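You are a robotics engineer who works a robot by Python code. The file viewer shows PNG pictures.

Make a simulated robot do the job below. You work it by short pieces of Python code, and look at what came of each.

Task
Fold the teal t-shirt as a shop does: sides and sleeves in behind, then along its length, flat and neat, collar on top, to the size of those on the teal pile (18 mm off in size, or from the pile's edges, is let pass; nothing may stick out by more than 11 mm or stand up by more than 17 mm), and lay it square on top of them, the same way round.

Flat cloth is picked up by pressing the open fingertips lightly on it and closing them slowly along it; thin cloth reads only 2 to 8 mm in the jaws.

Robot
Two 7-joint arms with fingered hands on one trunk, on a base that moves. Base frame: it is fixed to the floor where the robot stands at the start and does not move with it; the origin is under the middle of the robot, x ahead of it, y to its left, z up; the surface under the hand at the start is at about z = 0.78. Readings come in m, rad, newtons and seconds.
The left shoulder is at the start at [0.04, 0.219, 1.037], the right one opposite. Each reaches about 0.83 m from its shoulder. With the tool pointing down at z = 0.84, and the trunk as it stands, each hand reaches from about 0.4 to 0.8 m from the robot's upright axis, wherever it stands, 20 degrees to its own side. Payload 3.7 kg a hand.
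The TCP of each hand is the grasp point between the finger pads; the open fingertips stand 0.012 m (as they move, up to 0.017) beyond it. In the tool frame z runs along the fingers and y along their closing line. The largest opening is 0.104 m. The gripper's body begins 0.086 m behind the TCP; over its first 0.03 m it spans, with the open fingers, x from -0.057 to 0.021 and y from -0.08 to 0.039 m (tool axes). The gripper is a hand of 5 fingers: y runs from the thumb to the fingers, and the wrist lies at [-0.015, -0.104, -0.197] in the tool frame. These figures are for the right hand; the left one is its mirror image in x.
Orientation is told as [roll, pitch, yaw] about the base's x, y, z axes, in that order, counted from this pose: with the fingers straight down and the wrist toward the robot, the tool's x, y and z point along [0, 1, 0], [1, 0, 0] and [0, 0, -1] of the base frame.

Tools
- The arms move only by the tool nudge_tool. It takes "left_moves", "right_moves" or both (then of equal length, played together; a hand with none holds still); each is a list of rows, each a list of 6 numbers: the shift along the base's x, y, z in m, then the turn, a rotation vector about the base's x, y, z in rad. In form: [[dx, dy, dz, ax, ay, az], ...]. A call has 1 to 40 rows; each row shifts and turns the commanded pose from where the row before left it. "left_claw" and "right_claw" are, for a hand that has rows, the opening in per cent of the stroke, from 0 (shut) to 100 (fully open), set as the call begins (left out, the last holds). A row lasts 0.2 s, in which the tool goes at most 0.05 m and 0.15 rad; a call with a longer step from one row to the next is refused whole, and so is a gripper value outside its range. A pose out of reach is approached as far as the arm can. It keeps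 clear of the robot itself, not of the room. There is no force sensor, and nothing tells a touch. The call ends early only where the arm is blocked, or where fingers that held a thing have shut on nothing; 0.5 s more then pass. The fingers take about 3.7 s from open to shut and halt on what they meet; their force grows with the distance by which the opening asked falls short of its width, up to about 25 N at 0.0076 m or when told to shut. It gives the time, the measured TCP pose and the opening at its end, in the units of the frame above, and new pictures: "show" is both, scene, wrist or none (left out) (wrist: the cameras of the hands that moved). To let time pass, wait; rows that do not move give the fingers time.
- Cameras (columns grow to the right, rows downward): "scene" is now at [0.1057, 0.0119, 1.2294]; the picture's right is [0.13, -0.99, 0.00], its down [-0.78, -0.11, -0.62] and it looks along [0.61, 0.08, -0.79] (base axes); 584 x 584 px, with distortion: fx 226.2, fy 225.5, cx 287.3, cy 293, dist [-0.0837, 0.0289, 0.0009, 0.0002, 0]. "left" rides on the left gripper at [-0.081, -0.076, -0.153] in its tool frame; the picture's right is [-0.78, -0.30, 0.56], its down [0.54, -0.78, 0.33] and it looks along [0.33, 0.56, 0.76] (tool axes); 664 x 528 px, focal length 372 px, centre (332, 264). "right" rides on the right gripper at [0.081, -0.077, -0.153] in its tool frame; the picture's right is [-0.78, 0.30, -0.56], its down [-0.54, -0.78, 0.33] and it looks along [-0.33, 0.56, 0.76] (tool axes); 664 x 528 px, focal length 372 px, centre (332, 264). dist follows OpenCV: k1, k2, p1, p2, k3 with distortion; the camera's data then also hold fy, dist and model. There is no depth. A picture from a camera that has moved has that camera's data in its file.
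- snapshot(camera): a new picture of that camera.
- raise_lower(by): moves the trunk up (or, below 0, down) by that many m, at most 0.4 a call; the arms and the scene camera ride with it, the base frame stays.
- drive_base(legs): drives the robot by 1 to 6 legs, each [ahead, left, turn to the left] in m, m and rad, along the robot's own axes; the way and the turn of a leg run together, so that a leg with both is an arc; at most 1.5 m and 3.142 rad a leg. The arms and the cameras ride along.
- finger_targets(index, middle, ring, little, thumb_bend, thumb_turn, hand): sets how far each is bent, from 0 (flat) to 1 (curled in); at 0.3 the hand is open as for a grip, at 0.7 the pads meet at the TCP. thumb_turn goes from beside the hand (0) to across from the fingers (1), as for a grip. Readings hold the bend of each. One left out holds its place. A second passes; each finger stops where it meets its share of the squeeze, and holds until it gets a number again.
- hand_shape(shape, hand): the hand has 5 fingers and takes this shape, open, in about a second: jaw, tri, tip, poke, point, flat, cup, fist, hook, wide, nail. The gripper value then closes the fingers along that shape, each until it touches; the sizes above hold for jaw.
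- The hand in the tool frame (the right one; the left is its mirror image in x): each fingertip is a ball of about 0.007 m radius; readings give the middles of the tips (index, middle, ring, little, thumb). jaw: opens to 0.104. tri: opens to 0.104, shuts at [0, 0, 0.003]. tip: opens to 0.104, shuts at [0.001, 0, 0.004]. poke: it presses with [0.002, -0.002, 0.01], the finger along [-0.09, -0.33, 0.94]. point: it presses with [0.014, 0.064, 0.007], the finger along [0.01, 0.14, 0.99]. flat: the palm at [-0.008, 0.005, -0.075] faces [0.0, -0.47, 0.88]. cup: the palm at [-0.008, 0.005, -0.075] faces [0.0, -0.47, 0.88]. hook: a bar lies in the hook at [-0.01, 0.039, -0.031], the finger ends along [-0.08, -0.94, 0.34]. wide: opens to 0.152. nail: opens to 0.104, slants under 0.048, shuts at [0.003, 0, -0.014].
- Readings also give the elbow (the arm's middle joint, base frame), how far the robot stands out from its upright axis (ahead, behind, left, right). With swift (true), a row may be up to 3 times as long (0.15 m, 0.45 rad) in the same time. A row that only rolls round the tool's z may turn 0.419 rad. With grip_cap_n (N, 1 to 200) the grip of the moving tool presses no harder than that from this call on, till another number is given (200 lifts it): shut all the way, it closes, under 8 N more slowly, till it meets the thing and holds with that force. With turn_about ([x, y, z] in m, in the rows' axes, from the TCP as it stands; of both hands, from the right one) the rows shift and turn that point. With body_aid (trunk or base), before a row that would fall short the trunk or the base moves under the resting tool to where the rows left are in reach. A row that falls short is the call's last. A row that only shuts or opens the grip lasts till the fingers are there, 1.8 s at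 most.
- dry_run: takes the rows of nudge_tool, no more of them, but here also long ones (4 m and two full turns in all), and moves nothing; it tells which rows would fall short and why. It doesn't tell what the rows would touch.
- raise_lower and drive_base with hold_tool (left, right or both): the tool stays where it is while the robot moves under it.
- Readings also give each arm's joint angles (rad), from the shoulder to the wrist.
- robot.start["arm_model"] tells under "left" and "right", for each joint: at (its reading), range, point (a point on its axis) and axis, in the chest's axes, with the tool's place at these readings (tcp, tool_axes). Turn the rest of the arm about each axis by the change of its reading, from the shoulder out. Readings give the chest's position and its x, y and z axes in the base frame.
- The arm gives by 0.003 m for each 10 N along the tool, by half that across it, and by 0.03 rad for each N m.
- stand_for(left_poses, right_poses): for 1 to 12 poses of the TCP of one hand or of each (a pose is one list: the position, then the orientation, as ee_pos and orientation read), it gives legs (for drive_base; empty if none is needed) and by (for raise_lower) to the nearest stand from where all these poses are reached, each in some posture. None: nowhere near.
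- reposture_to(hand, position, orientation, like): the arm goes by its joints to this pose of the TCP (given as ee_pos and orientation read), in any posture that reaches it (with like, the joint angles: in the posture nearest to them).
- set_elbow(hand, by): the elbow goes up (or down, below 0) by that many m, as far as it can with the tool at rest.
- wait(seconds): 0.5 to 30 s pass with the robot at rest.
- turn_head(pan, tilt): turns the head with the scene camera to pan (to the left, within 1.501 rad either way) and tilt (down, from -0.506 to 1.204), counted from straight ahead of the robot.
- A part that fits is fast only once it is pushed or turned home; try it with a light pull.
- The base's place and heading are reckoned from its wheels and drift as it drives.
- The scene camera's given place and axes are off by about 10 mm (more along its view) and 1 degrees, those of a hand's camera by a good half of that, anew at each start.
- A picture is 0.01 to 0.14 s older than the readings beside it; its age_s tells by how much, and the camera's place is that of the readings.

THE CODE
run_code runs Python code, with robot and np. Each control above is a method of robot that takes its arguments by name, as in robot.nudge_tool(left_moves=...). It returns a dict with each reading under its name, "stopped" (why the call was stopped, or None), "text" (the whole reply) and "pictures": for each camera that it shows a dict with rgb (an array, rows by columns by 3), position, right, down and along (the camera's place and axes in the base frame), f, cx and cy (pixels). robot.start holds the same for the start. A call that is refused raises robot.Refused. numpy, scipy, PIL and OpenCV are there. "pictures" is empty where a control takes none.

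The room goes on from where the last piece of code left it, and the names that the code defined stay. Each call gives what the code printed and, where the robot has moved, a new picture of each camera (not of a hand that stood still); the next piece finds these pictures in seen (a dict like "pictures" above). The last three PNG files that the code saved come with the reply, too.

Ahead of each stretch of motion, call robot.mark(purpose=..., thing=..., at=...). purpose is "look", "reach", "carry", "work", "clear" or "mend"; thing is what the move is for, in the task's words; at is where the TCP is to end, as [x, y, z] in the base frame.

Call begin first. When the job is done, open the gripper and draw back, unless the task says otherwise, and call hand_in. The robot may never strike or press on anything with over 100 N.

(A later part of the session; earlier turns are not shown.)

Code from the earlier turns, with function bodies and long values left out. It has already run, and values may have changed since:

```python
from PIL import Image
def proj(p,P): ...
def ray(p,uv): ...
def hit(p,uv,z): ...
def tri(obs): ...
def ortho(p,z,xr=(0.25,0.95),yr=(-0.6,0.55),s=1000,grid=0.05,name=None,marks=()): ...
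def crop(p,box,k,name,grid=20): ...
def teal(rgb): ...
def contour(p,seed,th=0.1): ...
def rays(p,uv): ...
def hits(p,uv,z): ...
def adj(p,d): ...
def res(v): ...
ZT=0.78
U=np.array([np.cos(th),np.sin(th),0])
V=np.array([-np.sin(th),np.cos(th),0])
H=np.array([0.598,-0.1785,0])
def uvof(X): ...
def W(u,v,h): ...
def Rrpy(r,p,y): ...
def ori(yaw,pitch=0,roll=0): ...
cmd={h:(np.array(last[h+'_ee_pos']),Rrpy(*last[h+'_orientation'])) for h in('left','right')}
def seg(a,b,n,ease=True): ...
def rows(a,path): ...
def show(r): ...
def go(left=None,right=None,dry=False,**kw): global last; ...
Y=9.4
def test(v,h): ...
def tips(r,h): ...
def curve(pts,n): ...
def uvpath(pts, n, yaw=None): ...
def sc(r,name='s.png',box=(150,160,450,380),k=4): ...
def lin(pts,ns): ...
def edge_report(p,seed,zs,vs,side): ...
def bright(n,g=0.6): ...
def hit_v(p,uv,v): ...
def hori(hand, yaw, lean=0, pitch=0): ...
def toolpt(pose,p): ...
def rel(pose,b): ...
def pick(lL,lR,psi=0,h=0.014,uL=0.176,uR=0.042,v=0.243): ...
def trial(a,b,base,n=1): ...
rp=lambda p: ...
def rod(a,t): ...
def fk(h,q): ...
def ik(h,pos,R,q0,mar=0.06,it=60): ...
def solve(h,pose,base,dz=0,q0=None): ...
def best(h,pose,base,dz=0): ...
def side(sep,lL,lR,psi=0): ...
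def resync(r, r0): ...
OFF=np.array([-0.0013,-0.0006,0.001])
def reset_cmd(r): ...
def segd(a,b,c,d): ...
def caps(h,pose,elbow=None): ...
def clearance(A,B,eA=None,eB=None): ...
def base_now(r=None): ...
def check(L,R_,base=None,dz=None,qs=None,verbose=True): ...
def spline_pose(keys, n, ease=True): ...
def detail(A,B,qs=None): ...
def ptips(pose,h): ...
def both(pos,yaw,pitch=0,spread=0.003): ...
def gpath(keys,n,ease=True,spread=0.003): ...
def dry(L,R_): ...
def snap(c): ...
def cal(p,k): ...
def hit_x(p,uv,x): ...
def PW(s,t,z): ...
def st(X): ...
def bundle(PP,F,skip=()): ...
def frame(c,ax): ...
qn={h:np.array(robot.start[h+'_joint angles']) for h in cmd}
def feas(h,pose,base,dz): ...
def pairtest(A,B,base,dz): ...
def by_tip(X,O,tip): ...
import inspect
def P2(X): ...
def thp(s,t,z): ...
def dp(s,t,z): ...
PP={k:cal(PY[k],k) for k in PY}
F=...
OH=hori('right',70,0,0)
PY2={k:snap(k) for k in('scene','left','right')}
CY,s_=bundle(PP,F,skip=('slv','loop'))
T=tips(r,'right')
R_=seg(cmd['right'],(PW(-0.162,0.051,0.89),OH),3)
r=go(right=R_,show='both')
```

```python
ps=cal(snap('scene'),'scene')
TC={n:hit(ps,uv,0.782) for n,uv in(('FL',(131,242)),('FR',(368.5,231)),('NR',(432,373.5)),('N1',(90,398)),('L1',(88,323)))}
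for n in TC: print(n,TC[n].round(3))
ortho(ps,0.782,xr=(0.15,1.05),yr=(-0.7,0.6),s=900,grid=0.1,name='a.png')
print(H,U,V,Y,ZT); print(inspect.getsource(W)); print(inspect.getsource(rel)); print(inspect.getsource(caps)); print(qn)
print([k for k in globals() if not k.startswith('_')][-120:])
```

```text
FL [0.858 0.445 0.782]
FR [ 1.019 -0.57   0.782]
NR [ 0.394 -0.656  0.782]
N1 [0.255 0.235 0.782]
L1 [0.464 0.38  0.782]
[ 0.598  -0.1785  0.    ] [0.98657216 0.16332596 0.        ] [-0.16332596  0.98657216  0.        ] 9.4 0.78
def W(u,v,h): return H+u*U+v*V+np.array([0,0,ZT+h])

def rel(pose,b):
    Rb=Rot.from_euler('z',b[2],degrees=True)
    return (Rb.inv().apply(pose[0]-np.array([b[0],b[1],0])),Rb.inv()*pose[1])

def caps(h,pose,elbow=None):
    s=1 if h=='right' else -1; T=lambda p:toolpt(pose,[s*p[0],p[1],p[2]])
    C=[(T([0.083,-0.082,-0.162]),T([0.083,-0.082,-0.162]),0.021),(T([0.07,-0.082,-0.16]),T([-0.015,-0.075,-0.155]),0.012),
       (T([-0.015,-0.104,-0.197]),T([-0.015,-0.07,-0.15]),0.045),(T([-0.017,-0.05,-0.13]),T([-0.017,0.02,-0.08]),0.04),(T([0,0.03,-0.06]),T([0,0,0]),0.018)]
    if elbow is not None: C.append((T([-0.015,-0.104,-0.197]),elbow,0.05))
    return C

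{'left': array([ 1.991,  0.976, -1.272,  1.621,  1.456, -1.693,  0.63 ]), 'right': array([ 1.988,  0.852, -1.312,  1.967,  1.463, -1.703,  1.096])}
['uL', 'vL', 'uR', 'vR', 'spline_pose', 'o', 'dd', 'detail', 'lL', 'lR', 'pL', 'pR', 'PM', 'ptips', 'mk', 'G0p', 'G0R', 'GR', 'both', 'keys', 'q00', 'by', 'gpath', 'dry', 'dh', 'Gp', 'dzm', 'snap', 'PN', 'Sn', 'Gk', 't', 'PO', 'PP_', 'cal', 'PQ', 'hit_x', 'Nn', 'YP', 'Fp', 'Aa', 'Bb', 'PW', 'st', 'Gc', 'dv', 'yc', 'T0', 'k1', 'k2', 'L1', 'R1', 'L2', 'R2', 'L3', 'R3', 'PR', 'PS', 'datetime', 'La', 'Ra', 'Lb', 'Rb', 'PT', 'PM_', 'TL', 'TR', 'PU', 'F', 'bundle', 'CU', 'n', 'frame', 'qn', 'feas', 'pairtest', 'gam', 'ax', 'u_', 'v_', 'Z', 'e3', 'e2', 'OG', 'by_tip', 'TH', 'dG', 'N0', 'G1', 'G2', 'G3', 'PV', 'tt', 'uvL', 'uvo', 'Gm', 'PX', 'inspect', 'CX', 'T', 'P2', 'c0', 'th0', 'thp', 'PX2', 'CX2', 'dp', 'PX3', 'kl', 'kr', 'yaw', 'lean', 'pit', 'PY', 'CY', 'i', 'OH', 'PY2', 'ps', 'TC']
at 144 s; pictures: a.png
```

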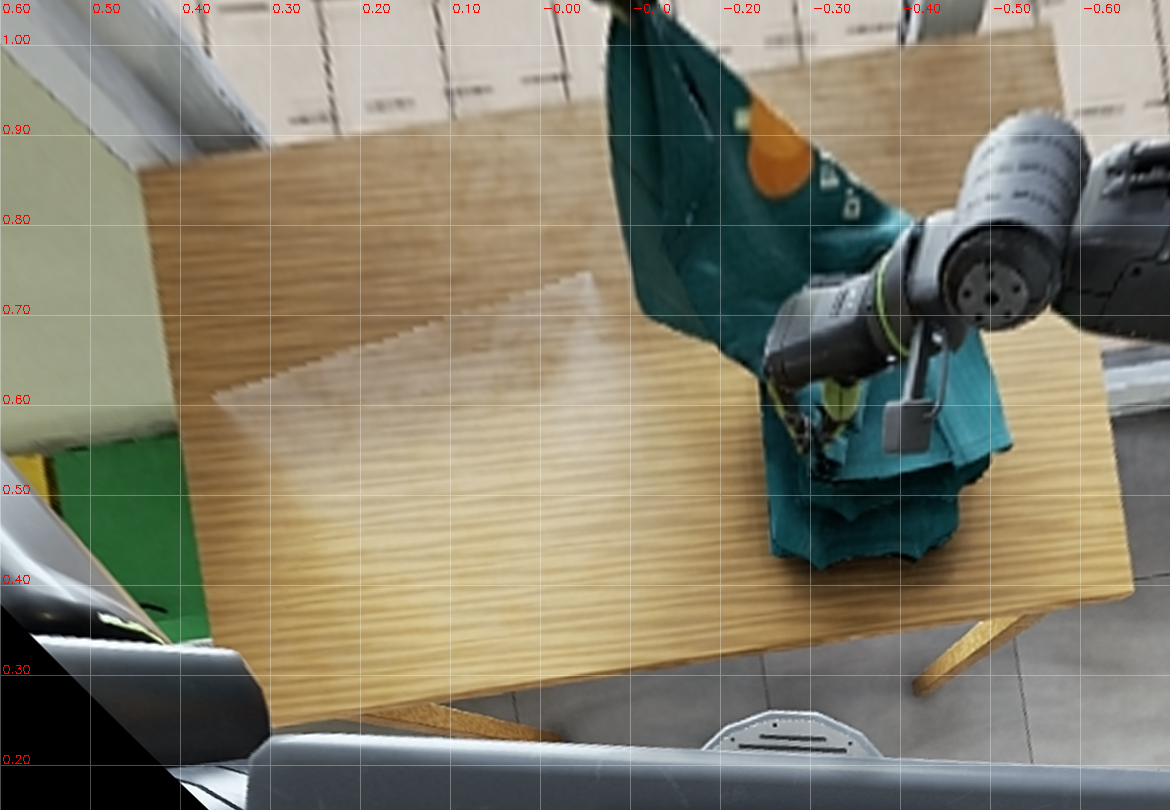

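```python
def midpair(C,ax,sep=0.095,lL=19,lR=20,psi=(-3,5),pitch=0,h=0.015):
    c,u,v=frame(C,ax); y=ax-90
    return (c+u*sep/2+[0,0,ZT+h],hori('left',y+psi[0],lL,pitch)),(c-u*sep/2+[0,0,ZT+h],hori('right',y+psi[1],lR,pitch))
for base in((0.07,-0.08,8),(0.07,-0.06,0),(0.06,0.0,0),(0.06,0.0,-10),(0.05,0.05,-10),(0.05,0.05,-20)):
    for dz in(0,0.08,0.15):
        print(base,dz,[ (ax,pairtest(*midpair((0.55,0.06),ax),base,dz)) for ax in(10,20,30,40)])
```

```text
(0.07, -0.08, 8) 0 [(10, (0, 31, 6)), (20, (0, 14, 16)), (30, (0, 0, 16)), (40, (0, 0, 16))]
(0.07, -0.08, 8) 0.08 [(10, (0, 24, -2)), (20, (0, 6, 16)), (30, (0, 0, 16)), (40, (0, 0, 16))]
(0.07, -0.08, 8) 0.15 [(10, (9, 4, 0)), (20, (0, 0, 16)), (30, (0, 0, 16)), (40, (0, 0, 16))]
(0.07, -0.06, 0) 0 [(10, (0, 17, 16)), (20, (0, 0, 16)), (30, (0, 0, 16)), (40, (0, 0, 16))]
(0.07, -0.06, 0) 0.08 [(10, (0, 9, 16)), (20, (0, 0, 16)), (30, (0, 0, 16)), (40, (0, 0, 16))]
(0.07, -0.06, 0) 0.15 [(10, (0, 0, 16)), (20, (0, 0, 16)), (30, (0, 0, 16)), (40, (0, 0, 16))]
(0.06, 0.0, 0) 0 [(10, (0, 22, 16)), (20, (0, 0, 16)), (30, (0, 0, 16)), (40, (0, 0, 16))]
(0.06, 0.0, 0) 0.08 [(10, (0, 15, 16)), (20, (0, 0, 16)), (30, (0, 0, 16)), (40, (0, 0, 16))]
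(0.06, 0.0, 0) 0.15 [(10, (0, 0, 16)), (20, (0, 0, 16)), (30, (0, 0, 16)), (40, (0, 0, 16))]
(0.06, 0.0, -10) 0 [(10, (0, 0, 16)), (20, (0, 0, 16)), (30, (0, 0, 16)), (40, (0, 0, 16))]
(0.06, 0.0, -10) 0.08 [(10, (0, 0, 16)), (20, (0, 0, 16)), (30, (0, 0, 16)), (40, (0, 0, 16))]
(0.06, 0.0, -10) 0.15 [(10, (0, 0, 16)), (20, (0, 0, 16)), (30, (0, 0, 16)), (40, (0, 0, 16))]
(0.05, 0.05, -10) 0 [(10, (0, 0, 16)), (20, (0, 0, 16)), (30, (0, 0, 16)), (40, (0, 0, 16))]
(0.05, 0.05, -10) 0.08 [(10, (0, 0, 16)), (20, (0, 0, 16)), (30, (0, 0, 16)), (40, (0, 0, 16))]
(0.05, 0.05, -10) 0.15 [(10, (0, 0, 16)), (20, (0, 0, 16)), (30, (0, 0, 16)), (40, (0, 0, 16))]
(0.05, 0.05, -20) 0 [(10, (0, 0, 16)), (20, (0, 0, 16)), (30, (0, 0, 16)), (40, (0, 0, 16))]
(0.05, 0.05, -20) 0.08 [(10, (0, 0, 16)), (20, (0, 0, 16)), (30, (0, 0, 16)), (40, (0, 0, 16))]
(0.05, 0.05, -20) 0.15 [(10, (0, 0, 16)), (20, (0, 0, 16)), (30, (0, 0, 16)), (40, (0, 0, 16))]
at 144 s; pictures: none, as the robot has not moved
```

```python
B2=(0.06,-0.03,-3)
def P3(x,y,z): return np.array([x,y,z],float)
for dz in(0.15,0.05,0):
    print('dz',dz)
    for yl,pl in((-80,-33),(-80,-15),(-60,-15),(-45,0),(-100,-33)):
        print('  L',yl,pl,[int(1000*feas('left',(P3(*p),hori('left',yl,0,pl)),B2,dz)[1]) for p in((0.33,0.26,1.15),(0.37,0.265,1.17),(0.42,0.27,1.05),(0.53,0.29,0.93),(0.652,0.315,0.81))])
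    for yr,pr in((70,0),(70,-30),(90,-30),(50,0),(30,0),(100,0)):
        print('  R',yr,pr,[int(1000*feas('right',(P3(*p),hori('right',yr,0,pr)),B2,dz)[1]) for p in((0.42,-0.19,1.15),(0.45,-0.18,1.19),(0.52,-0.17,1.05),(0.62,-0.155,0.93),(0.73,-0.137,0.81))])
```

```text
dz 0.15
  L -80 -33 [0, 0, 0, 0, 46]
  L -80 -15 [0, 0, 0, 0, 20]
  L -60 -15 [0, 0, 0, 0, 0]
  L -45 0 [0, 0, 0, 0, 0]
  L -100 -33 [0, 0, 0, 0, 86]
  R 70 0 [0, 0, 0, 0, 28]
  R 70 -30 [0, 0, 0, 0, 31]
  R 90 -30 [0, 0, 0, 0, 75]
  R 50 0 [0, 0, 0, 0, 4]
  R 30 0 [0, 0, 0, 0, 0]
  R 100 0 [0, 0, 0, 0, 67]
dz 0.05
  L -80 -33 [0, 0, 0, 0, 21]
  L -80 -15 [0, 0, 0, 0, 1]
  L -60 -15 [0, 0, 0, 0, 0]
  L -45 0 [0, 0, 0, 0, 0]
  L -100 -33 [0, 0, 0, 0, 63]
  R 70 0 [0, 0, 0, 0, 12]
  R 70 -30 [0, 0, 0, 0, 5]
  R 90 -30 [0, 0, 0, 0, 53]
  R 50 0 [0, 0, 0, 0, 0]
  R 30 0 [0, 0, 0, 0, 0]
  R 100 0 [0, 0, 0, 0, 53]
dz 0
  L -80 -33 [0, 0, 0, 0, 12]
  L -80 -15 [0, 0, 0, 0, 0]
  L -60 -15 [0, 0, 0, 0, 0]
  L -45 0 [0, 0, 0, 0, 0]
  L -100 -33 [0, 0, 0, 0, 56]
  R 70 0 [0, 0, 0, 0, 9]
  R 70 -30 [0, 0, 0, 0, 0]
  R 90 -30 [0, 0, 0, 0, 45]
  R 50 0 [0, 0, 0, 0, 0]
  R 30 0 [0, 0, 0, 0, 0]
  R 100 0 [0, 0, 0, 0, 50]
at 144 s; pictures: none, as the robot has not moved
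```

```python
kl=[(0,cmd['left']),(0.4,(P3(0.665,-0.09,1.10),hori('left',-80,0,-33))),(1,(P3(0.59,0.02,1.15),hori('left',-82,0,-33)))]
kr=[(0,cmd['right']),(0.4,(P3(0.487,-0.30,0.925),OH)),(1,(P3(0.49,-0.335,1.04),hori('right',74,0,-5)))]
L=spline_pose(kl,11); R_=spline_pose(kr,11)
print([round(np.linalg.norm(a[0]-b[0]),3) for a,b in zip(L,R_)]); check(L,R_)
robot.mark(purpose='mend',thing='teal t-shirt: lift it off the pile and open it out',at=[float(x) for x in L[-1][0]])
r=go(left=L,right=R_,show='both')
crop(r['pictures']['scene'],(140,140,420,380),4,'c.png',20); bright('c.png')
```

```text
[np.float64(0.274), np.float64(0.287), np.float64(0.302), np.float64(0.317), np.float64(0.332), np.float64(0.344), np.float64(0.354), np.float64(0.363), np.float64(0.371), np.float64(0.379), np.float64(0.385)]
[(0, 0, 151), (0, 0, 165), (0, 0, 182), (0, 0, 199), (0, 0, 216), (0, 0, 232), (0, 0, 247), (0, 0, 261), (0, 0, 276), (0, 0, 289), (0, 0, 299)]
t 147.0 stopped None
left [0.5882 0.0211 1.1513] err mm [-1.8  1.1  1.3] rot [-0.003  0.001 -0.003] gap 0.0 bend [0.7, 0.71, 0.72, 0.72, 0.7, 1.0]
right [ 0.4877 -0.3349  1.0411] err mm [-2.3  0.1  1.1] rot [0.    0.005 0.001] gap 0.0 bend [0.7, 0.7, 1.0, 1.0, 0.7, 1.0]
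at 147 s; pictures: scene, right, left, c.png
```

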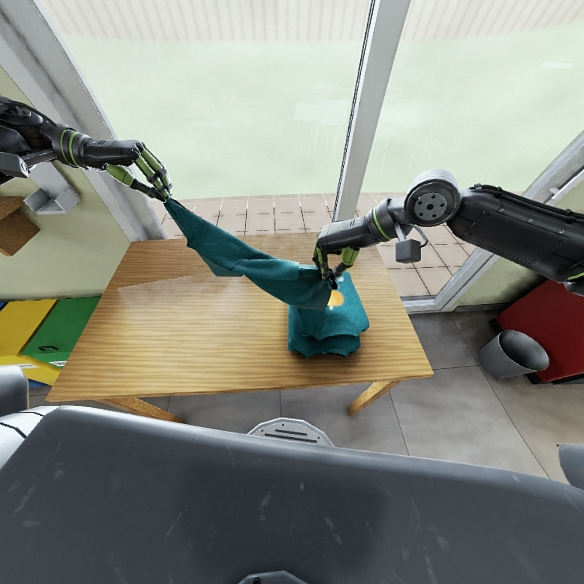

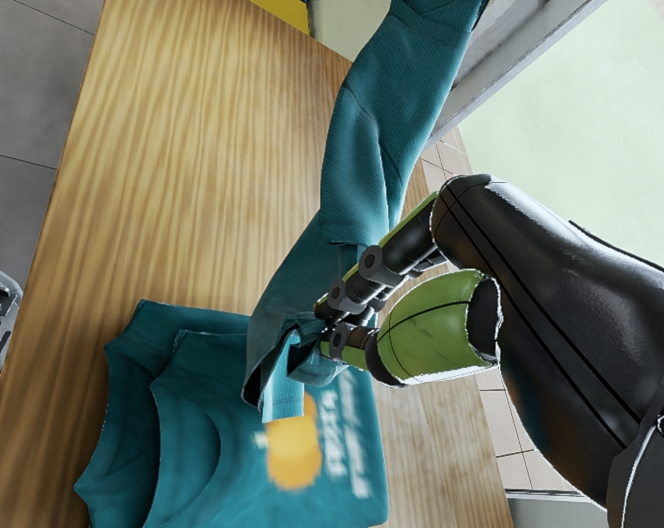

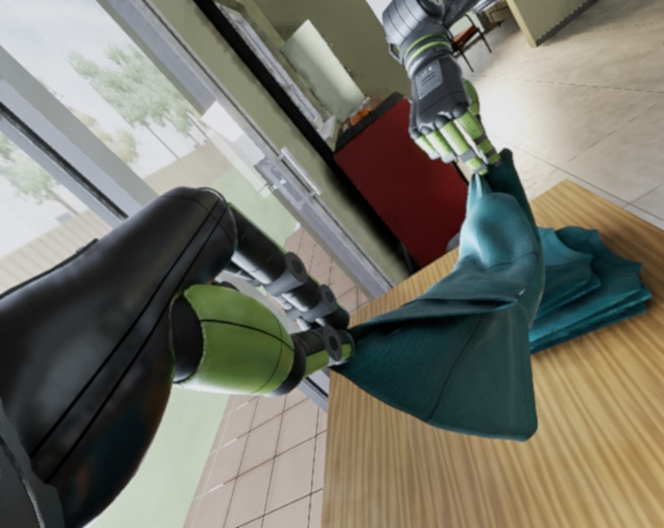

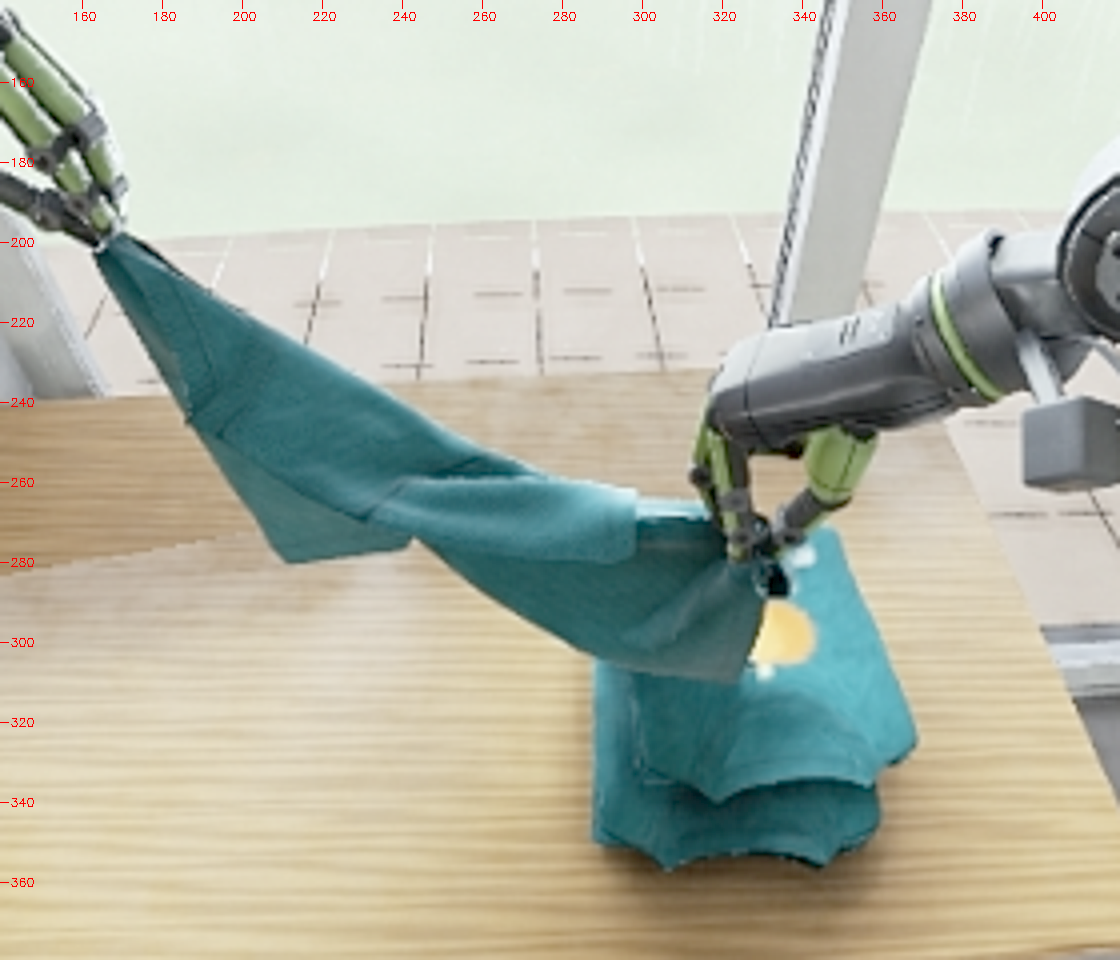

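```python
PZ={k:snap(k) for k in('scene','left','right')}
crop(PZ['left'],(310,130,600,460),4,'a.png'); bright('a.png',0.55)
crop(PZ['right'],(220,0,500,440),3,'b.png'); bright('b.png',0.6)
crop(PZ['scene'],(155,185,355,325),7,'c.png',10); bright('c.png',0.6)
for k in PZ: print(k,PZ[k]['position'].round(3))
```

```text
scene [ 0.176 -0.266  1.374]
left [0.488 0.156 1.238]
right [ 0.386 -0.399  1.187]
at 148 s; pictures: a.png, b.png, c.png
```

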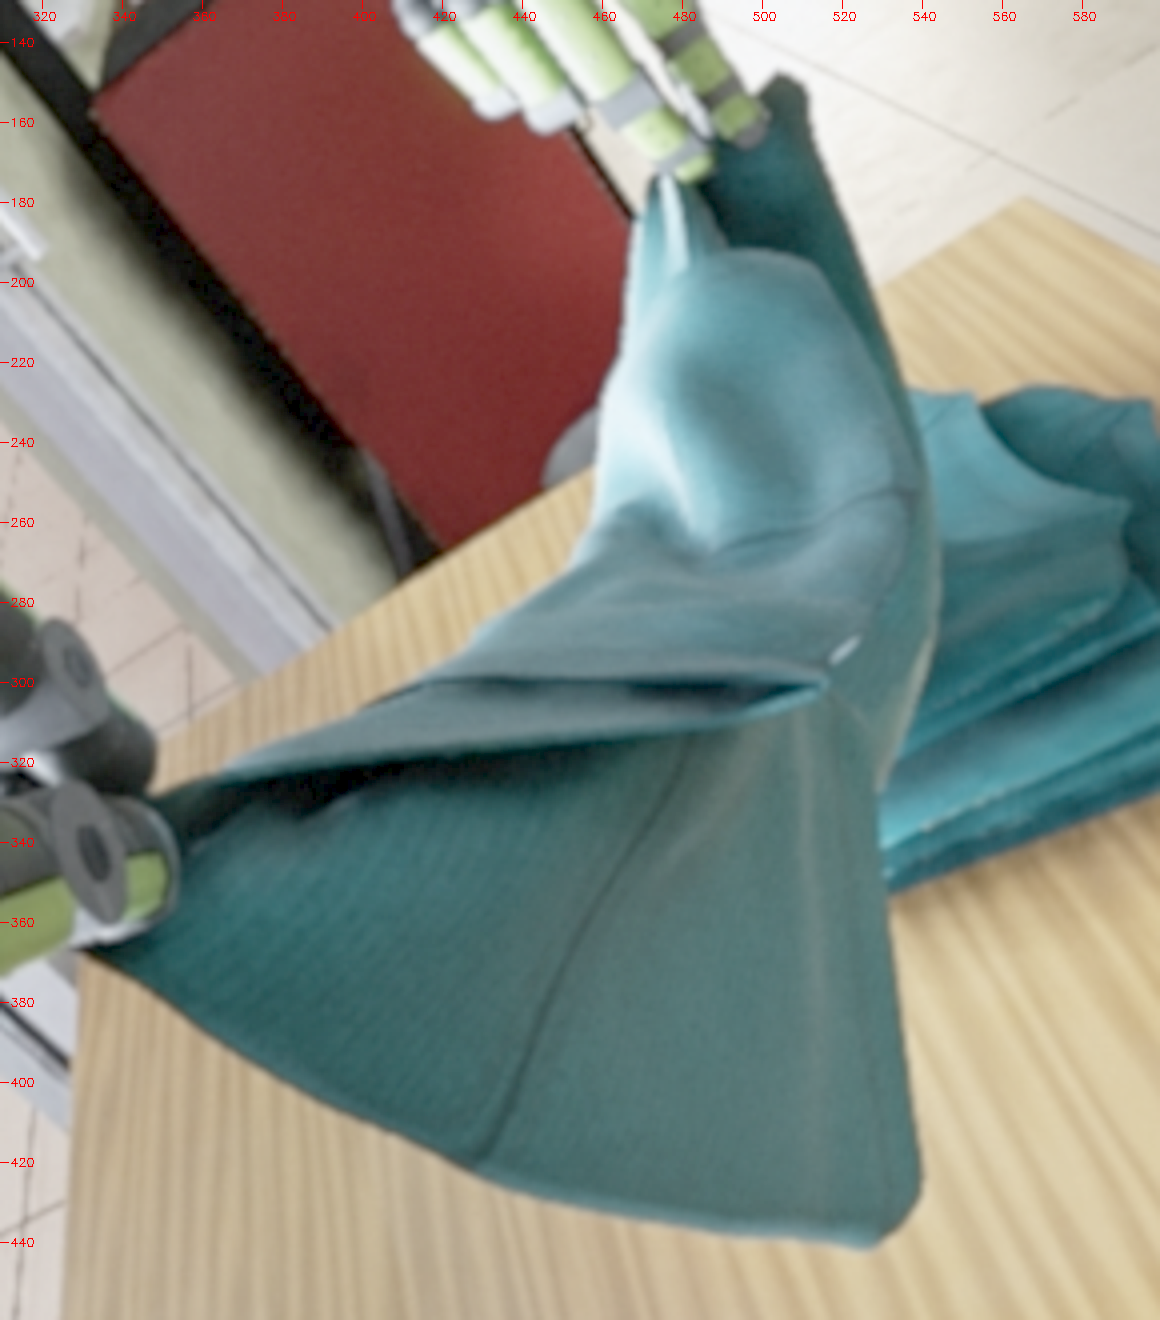

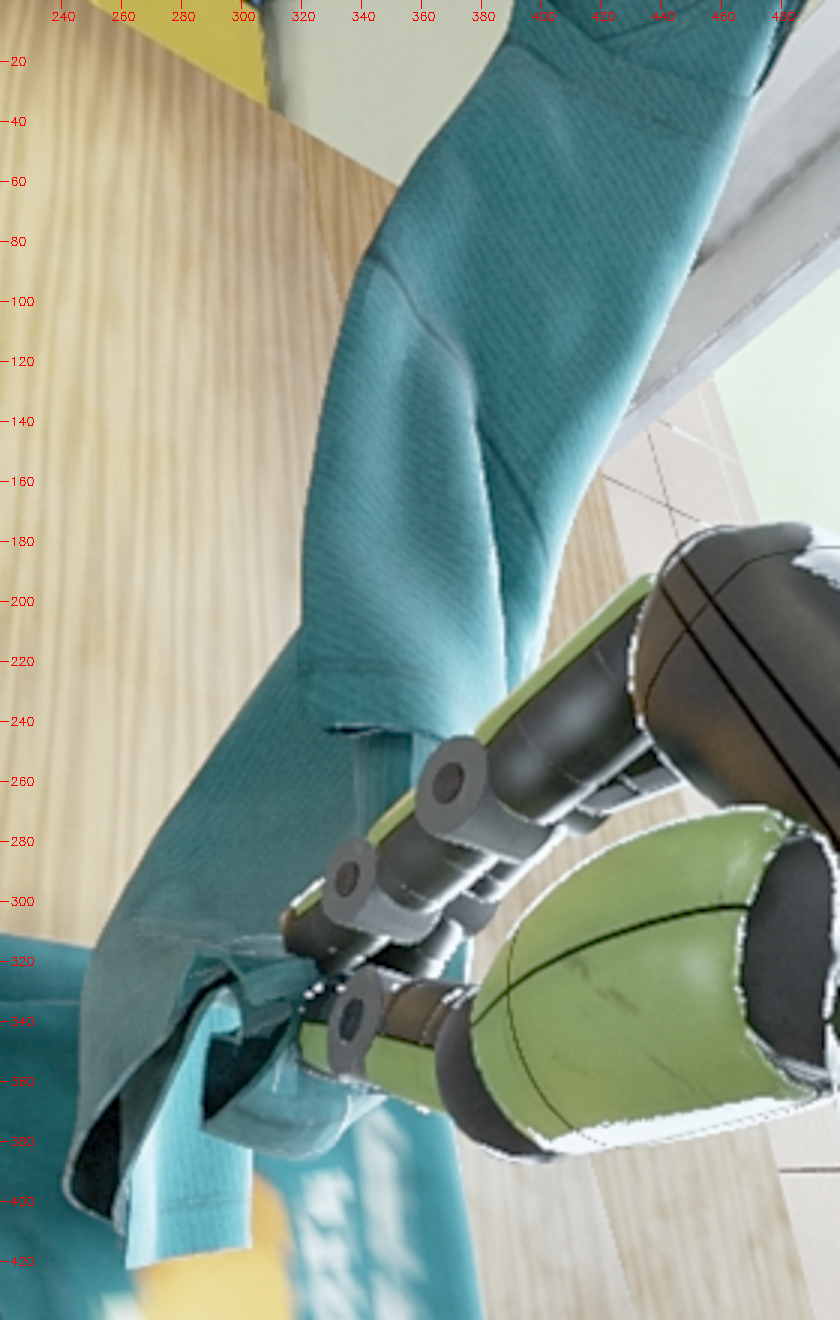

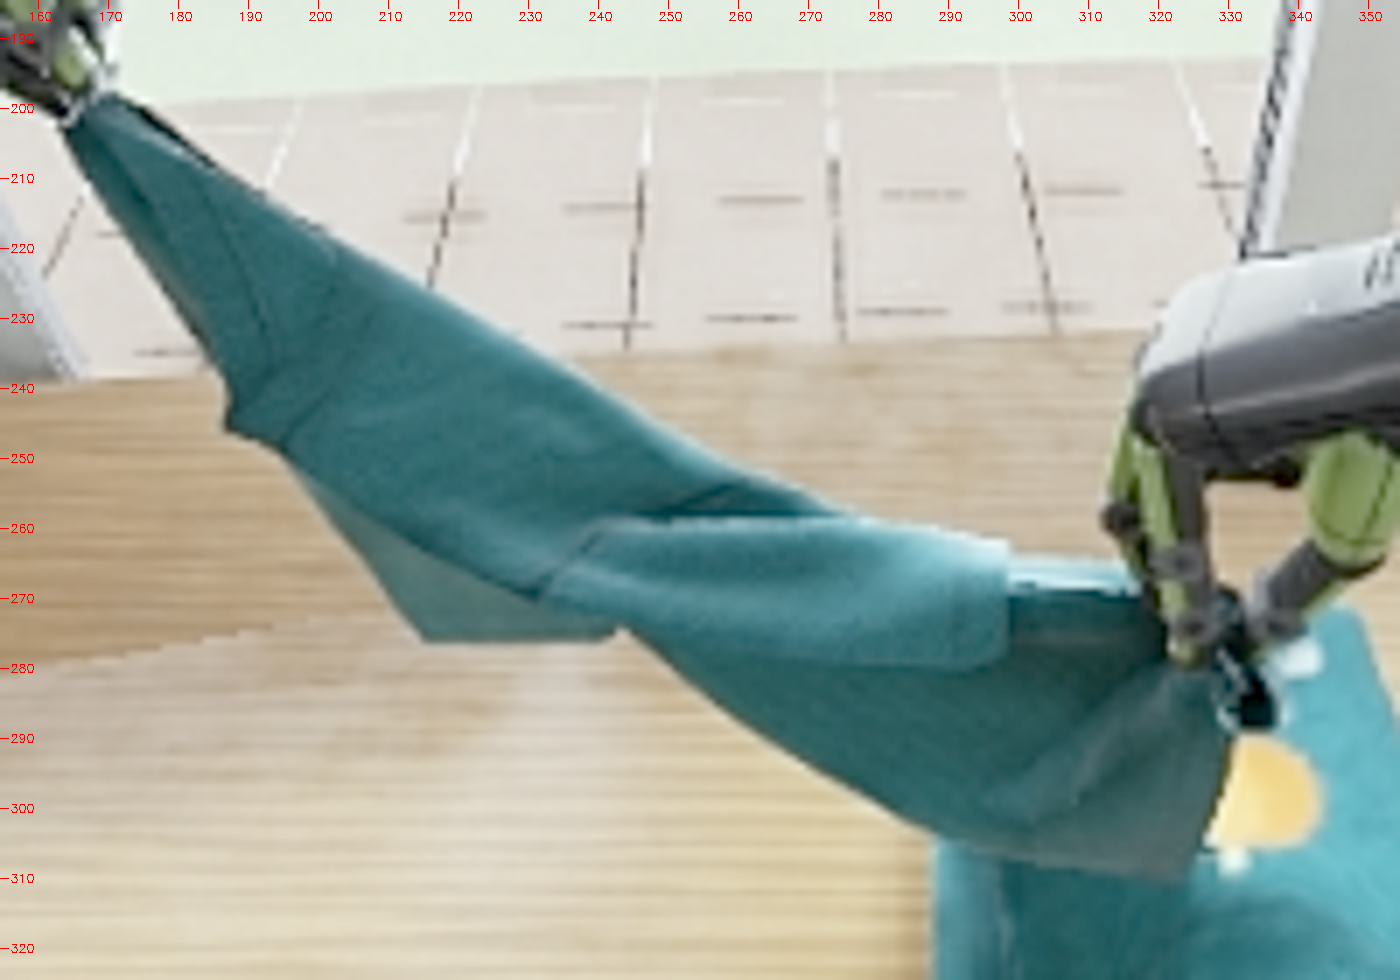

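```python
CZ={k:cal(PZ[k],k) for k in PZ}
X,e=tri([(CZ['scene'],(324,310)),(CZ['right'],(250,404))]); print('hem bottom',X.round(3),e)
X,e=tri([(CZ['scene'],(215,276)),(CZ['left'],(533,438))]); print('left cuff',X.round(3),e)
print(r['left_elbow'],r['right_elbow'],r['stands out'])
for p in((0.56,0.08,1.33),(0.58,0.05,1.33),(0.55,0.10,1.35)):
    print(p,[int(1000*feas('left',(P3(*p),hori('left',y,0,pt)),B2,0.15)[1]) for y,pt in((-82,-33),(-82,-50),(-95,-45),(-70,-33))])
Image.fromarray(PZ['right']['rgb']).resize((1328,1056),Image.BICUBIC).save('a.png'); bright('a.png',0.7)
```

```text
hem bottom [ 0.507 -0.346  0.888] [0.0009809421669798785, 0.0009809421669798562]
left cuff [ 0.563 -0.049  0.932] [0.0008828993289137681, 0.0008828993289138328]
[0.2811, 0.21, 1.2432] [0.3291, -0.7119, 1.1901] [0.56, 0.33, 0.57, 0.49]
(0.56, 0.08, 1.33) [0, 0, 0, 0]
(0.58, 0.05, 1.33) [0, 0, 0, 0]
(0.55, 0.1, 1.35) [0, 0, 0, 0]
at 148 s; pictures: a.png
```

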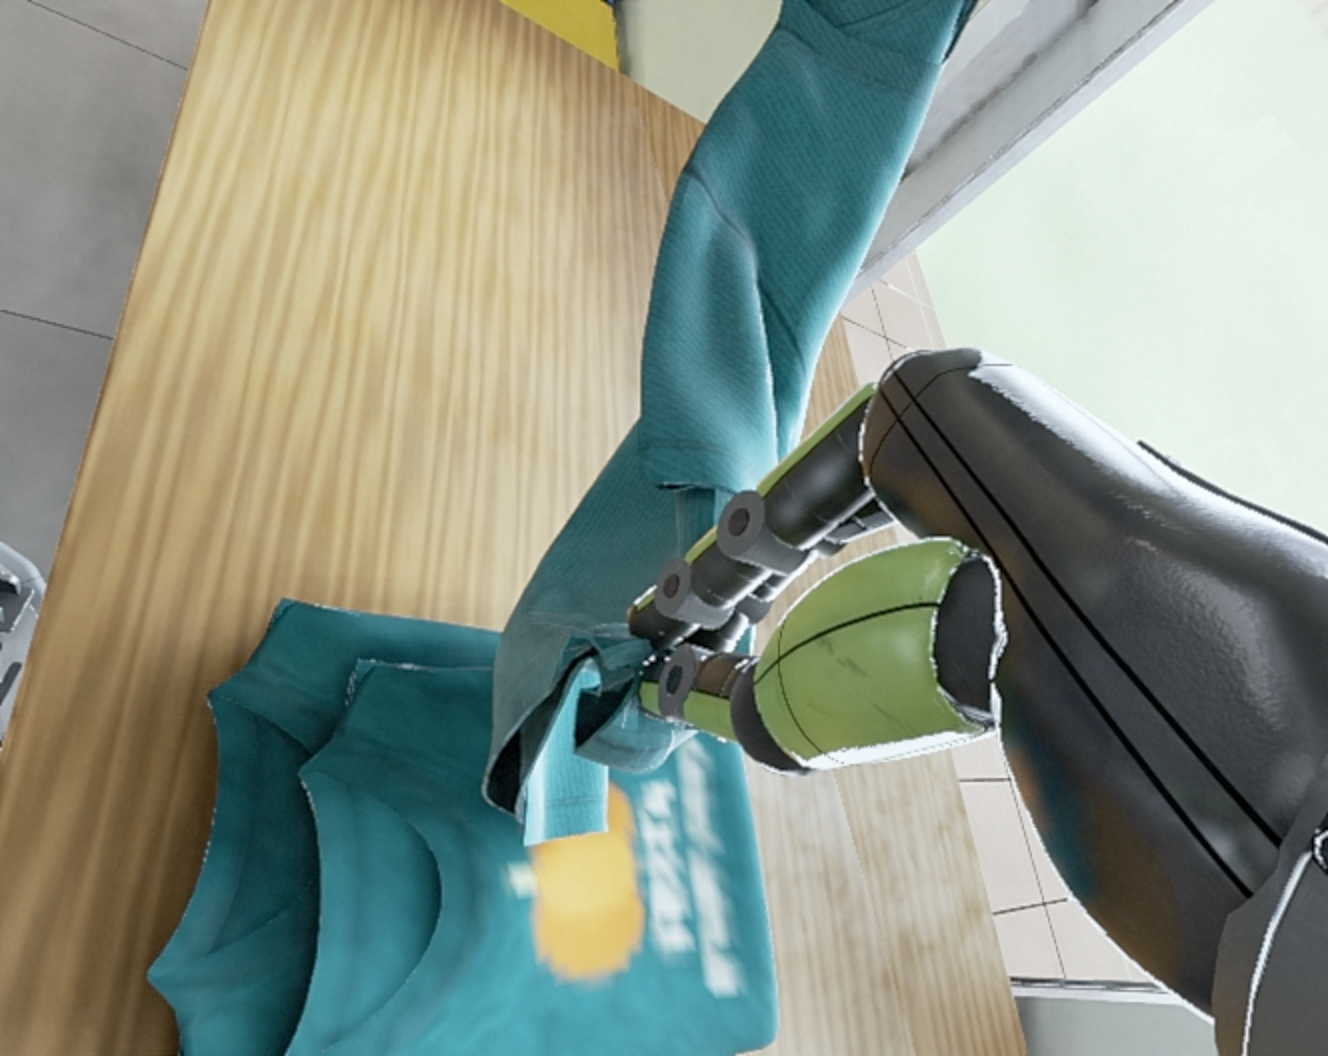

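```python
robot.mark(purpose='mend',thing='teal t-shirt: take it to the free part of the table',at=[0.48,-0.09,1.04])
r=robot.drive_base(legs=[[-0.02,0.245,0.0]]); last=r; reset_cmd(r); print(r['robot x, y, heading'],r['chest position'],r['stopped']); show(r); print(OFF)
crop(r['pictures']['scene'],(140,140,480,400),3,'c.png',20); bright('c.png')
```

```text
[0.0625, -0.0244, -0.046] [0.0656, -0.0228, 1.1814] None
t 150.6 stopped None
left [0.5817 0.2724 1.1509] err mm [-1.3 -0.6  1. ] rot [0. 0. 0.] gap 0.0 bend [0.7, 0.71, 0.72, 0.72, 0.7, 1.0]
right [ 0.4823 -0.0838  1.0411] err mm [-1.3 -0.6  1. ] rot [0. 0. 0.] gap 0.0 bend [0.7, 0.7, 1.0, 1.0, 0.7, 1.0]
[-0.0013 -0.0006  0.001 ]
at 151 s; pictures: scene, right, left, c.png
```

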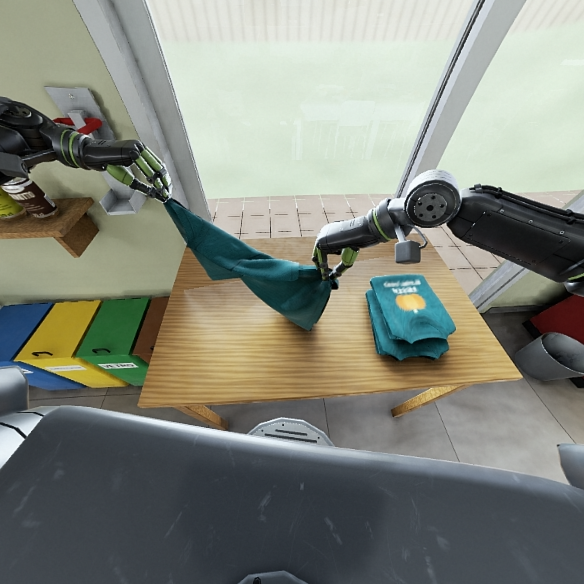

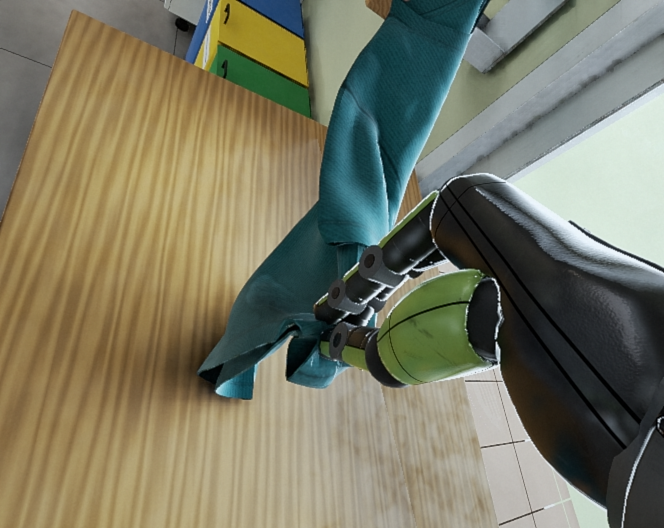

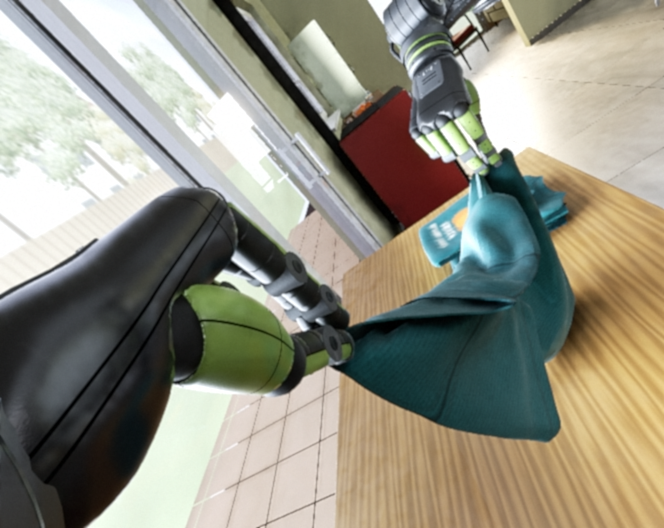

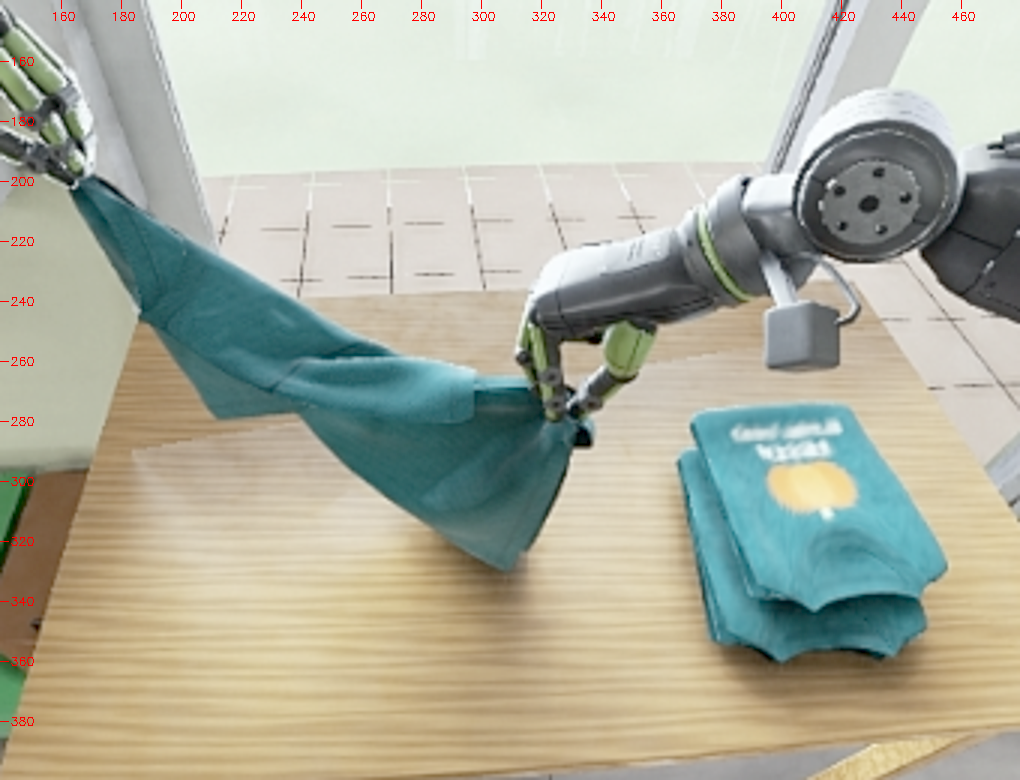

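```python
kl=[(0,cmd['left']),(0.15,(P3(0.582,0.262,1.175),cmd['left'][1])),(0.6,(P3(0.57,0.14,1.30),hori('left',-84,0,-38))),(1,(P3(0.56,0.08,1.335),hori('left',-85,0,-40)))]
OC=hori('right',56,0,0)
kr=[(0,cmd['right']),(0.28,(P3(0.485,-0.088,1.04),cmd['right'][1])),(0.45,(P3(0.50,-0.17,1.04),hori('right',70,0,-3))),(1,(PW(0.02,-0.085,0.915),OC))]
L=spline_pose(kl,18); R_=spline_pose(kr,18)
print([round(float(np.linalg.norm(a[0]-b[0])),3) for a,b in zip(L,R_)]); check(L,R_); print(dry(L,R_))
print(feas('right',(PW(0.02,-0.085,0.835),OC),*base_now())[1])
print(max(np.linalg.norm(np.array(x)[:3]) for x in rows(cmd['right'],R_)))
```

```text
[0.386, 0.386, 0.385, 0.384, 0.381, 0.377, 0.393, 0.418, 0.437, 0.458, 0.482, 0.508, 0.536, 0.564, 0.592, 0.619, 0.642, 0.661]
[(0, 0, 299), (0, 0, 297), (0, 0, 295), (0, 0, 291), (0, 0, 285), (0, 0, 276), (0, 0, 288), (0, 0, 311), (0, 0, 328), (0, 0, 348), (0, 0, 372), (0, 0, 398), (0, 0, 426), (0, 0, 455), (0, 0, 484), (0, 0, 509), (0, 0, 525), (0, 0, 499)]
every row is in reach
0.010765363653520257
0.042448808745468344
at 152 s; pictures: scene
```

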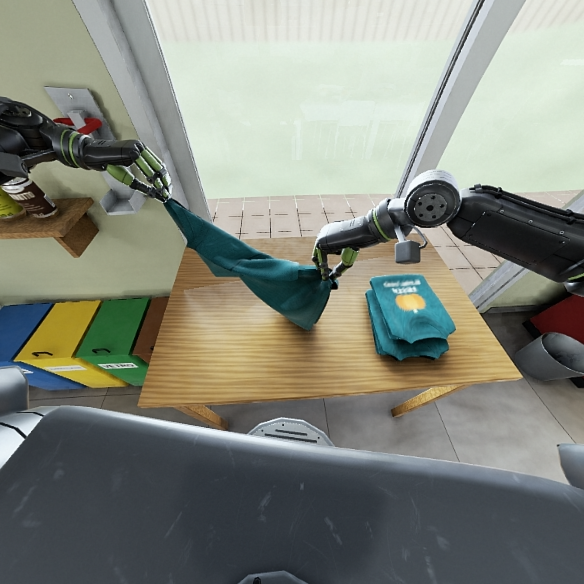

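```python
robot.mark(purpose='mend',thing='teal t-shirt: let the hem go so it untwists',at=[float(x) for x in L[-1][0]])
r=go(left=L[:7],right=R_[:7],right_claw=100,show='both')
crop(r['pictures']['scene'],(140,100,480,400),3,'c.png',20); bright('c.png')
for yw,pt in((56,0),(50,0),(45,0),(56,-8),(50,-8)): print(yw,pt,[round(feas('right',(PW(s,t,0.835),hori('right',yw,0,pt)),*base_now())[1],4) for s,t in((0.02,-0.085),(0.01,-0.07))])
```

```text
t 153.7 stopped None
left [0.5761 0.2087 1.2384] err mm [-1.2 -1.3  1.2] rot [-0.002 -0.002  0.002] gap 0.0 bend [0.7, 0.71, 0.72, 0.72, 0.7, 1.0]
right [ 0.4887 -0.1197  1.0408] err mm [-1.1 -1.4  0.8] rot [ 0.004  0.004 -0.002] gap 0.104 bend [0.3, 0.3, 0.95, 0.96, 0.3, 0.97]
56 0 [np.float64(0.0104), np.float64(0.0005)]
50 0 [np.float64(0.0024), np.float64(0.0002)]
45 0 [np.float64(0.0004), np.float64(0.0003)]
56 -8 [np.float64(0.0113), np.float64(0.0004)]
50 -8 [np.float64(0.0013), np.float64(0.0001)]
at 154 s; pictures: scene, right, left, c.png
```

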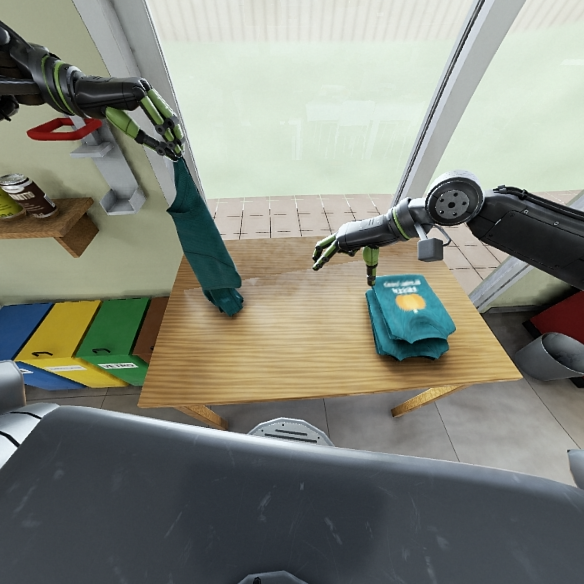

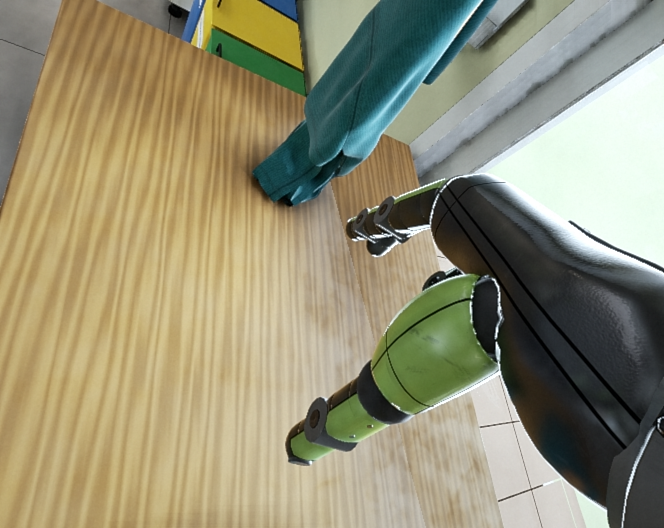

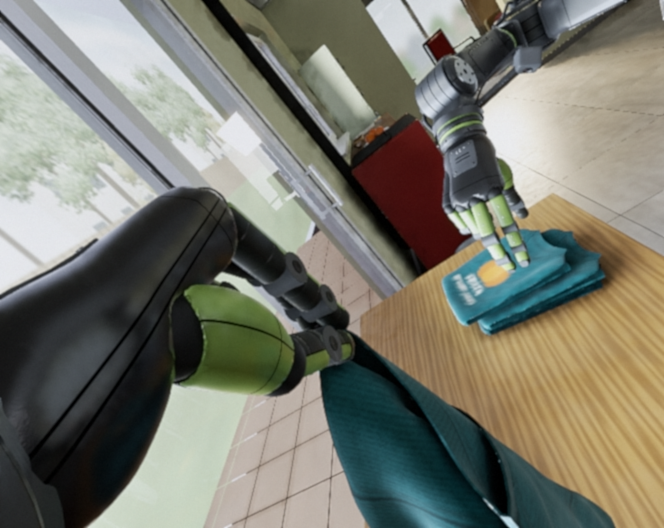

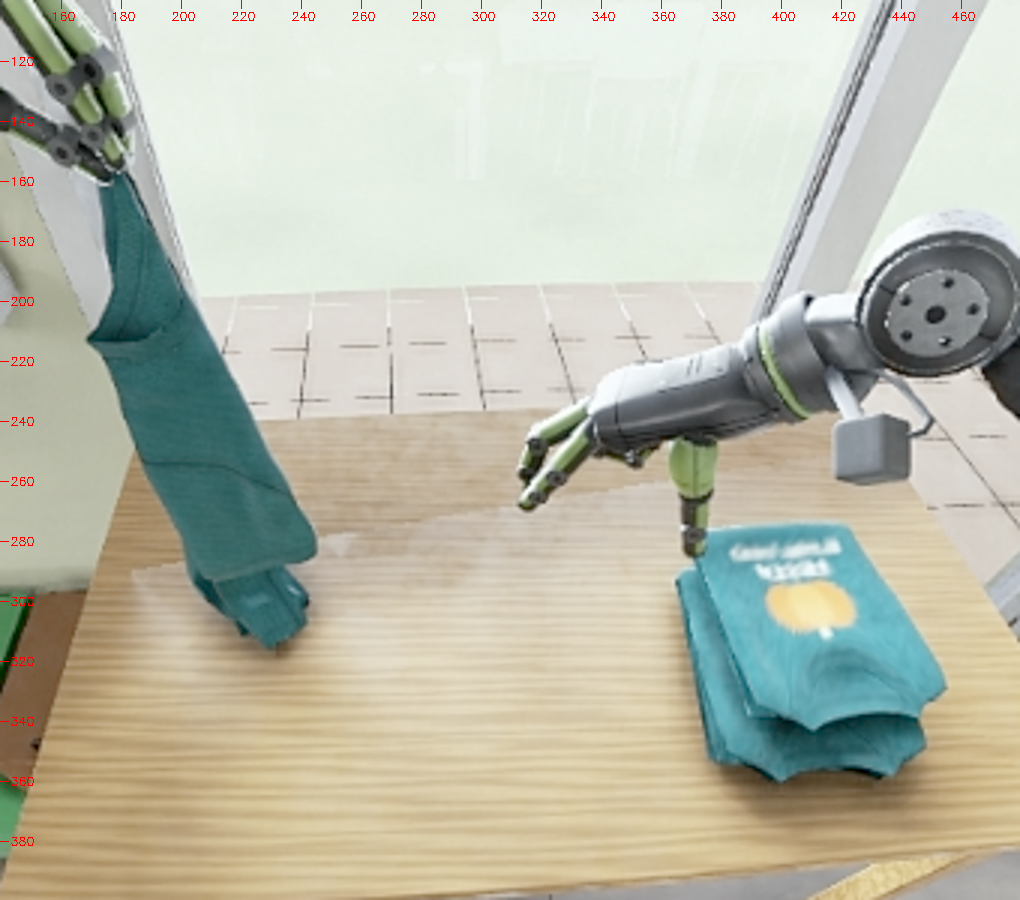

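```python
OC=hori('right',50,0,0)
L=spline_pose([(0,cmd['left']),(0.5,(P3(0.57,0.15,1.31),hori('left',-84,0,-38))),(1,(P3(0.56,0.08,1.345),hori('left',-85,0,-40)))],12)
R_=seg(cmd['right'],(PW(0.012,-0.078,0.905),OC),12)
check(L,R_)
r=go(left=L,right=R_,show='both')
PA={k:snap(k) for k in('scene','left','right')}
crop(PA['scene'],(140,40,480,400),3,'c.png',20); bright('c.png')
Image.fromarray(PA['right']['rgb']).resize((1328,1056),Image.BICUBIC).save('a.png'); bright('a.png',0.7)
```

```text
[(0, 0, 301), (0, 0, 319), (0, 0, 341), (0, 0, 367), (0, 0, 395), (0, 0, 424), (0, 0, 453), (0, 0, 481), (0, 0, 500), (0, 0, 513), (0, 0, 524), (0, 0, 531)]
t 159.4 stopped None
left [0.5586 0.0766 1.347 ] err mm [-1.4 -3.4  2. ] rot [ 0.001 -0.001  0.007] gap 0.0 bend [0.7, 0.71, 0.72, 0.72, 0.7, 1.0]
right [ 0.6713 -0.4115  0.9051] err mm [-1.7 -2.3  0.1] rot [0.003 0.003 0.007] gap 0.104 bend [0.3, 0.3, 0.95, 0.96, 0.3, 0.97]
at 160 s; pictures: scene, right, left, c.png, a.png
```

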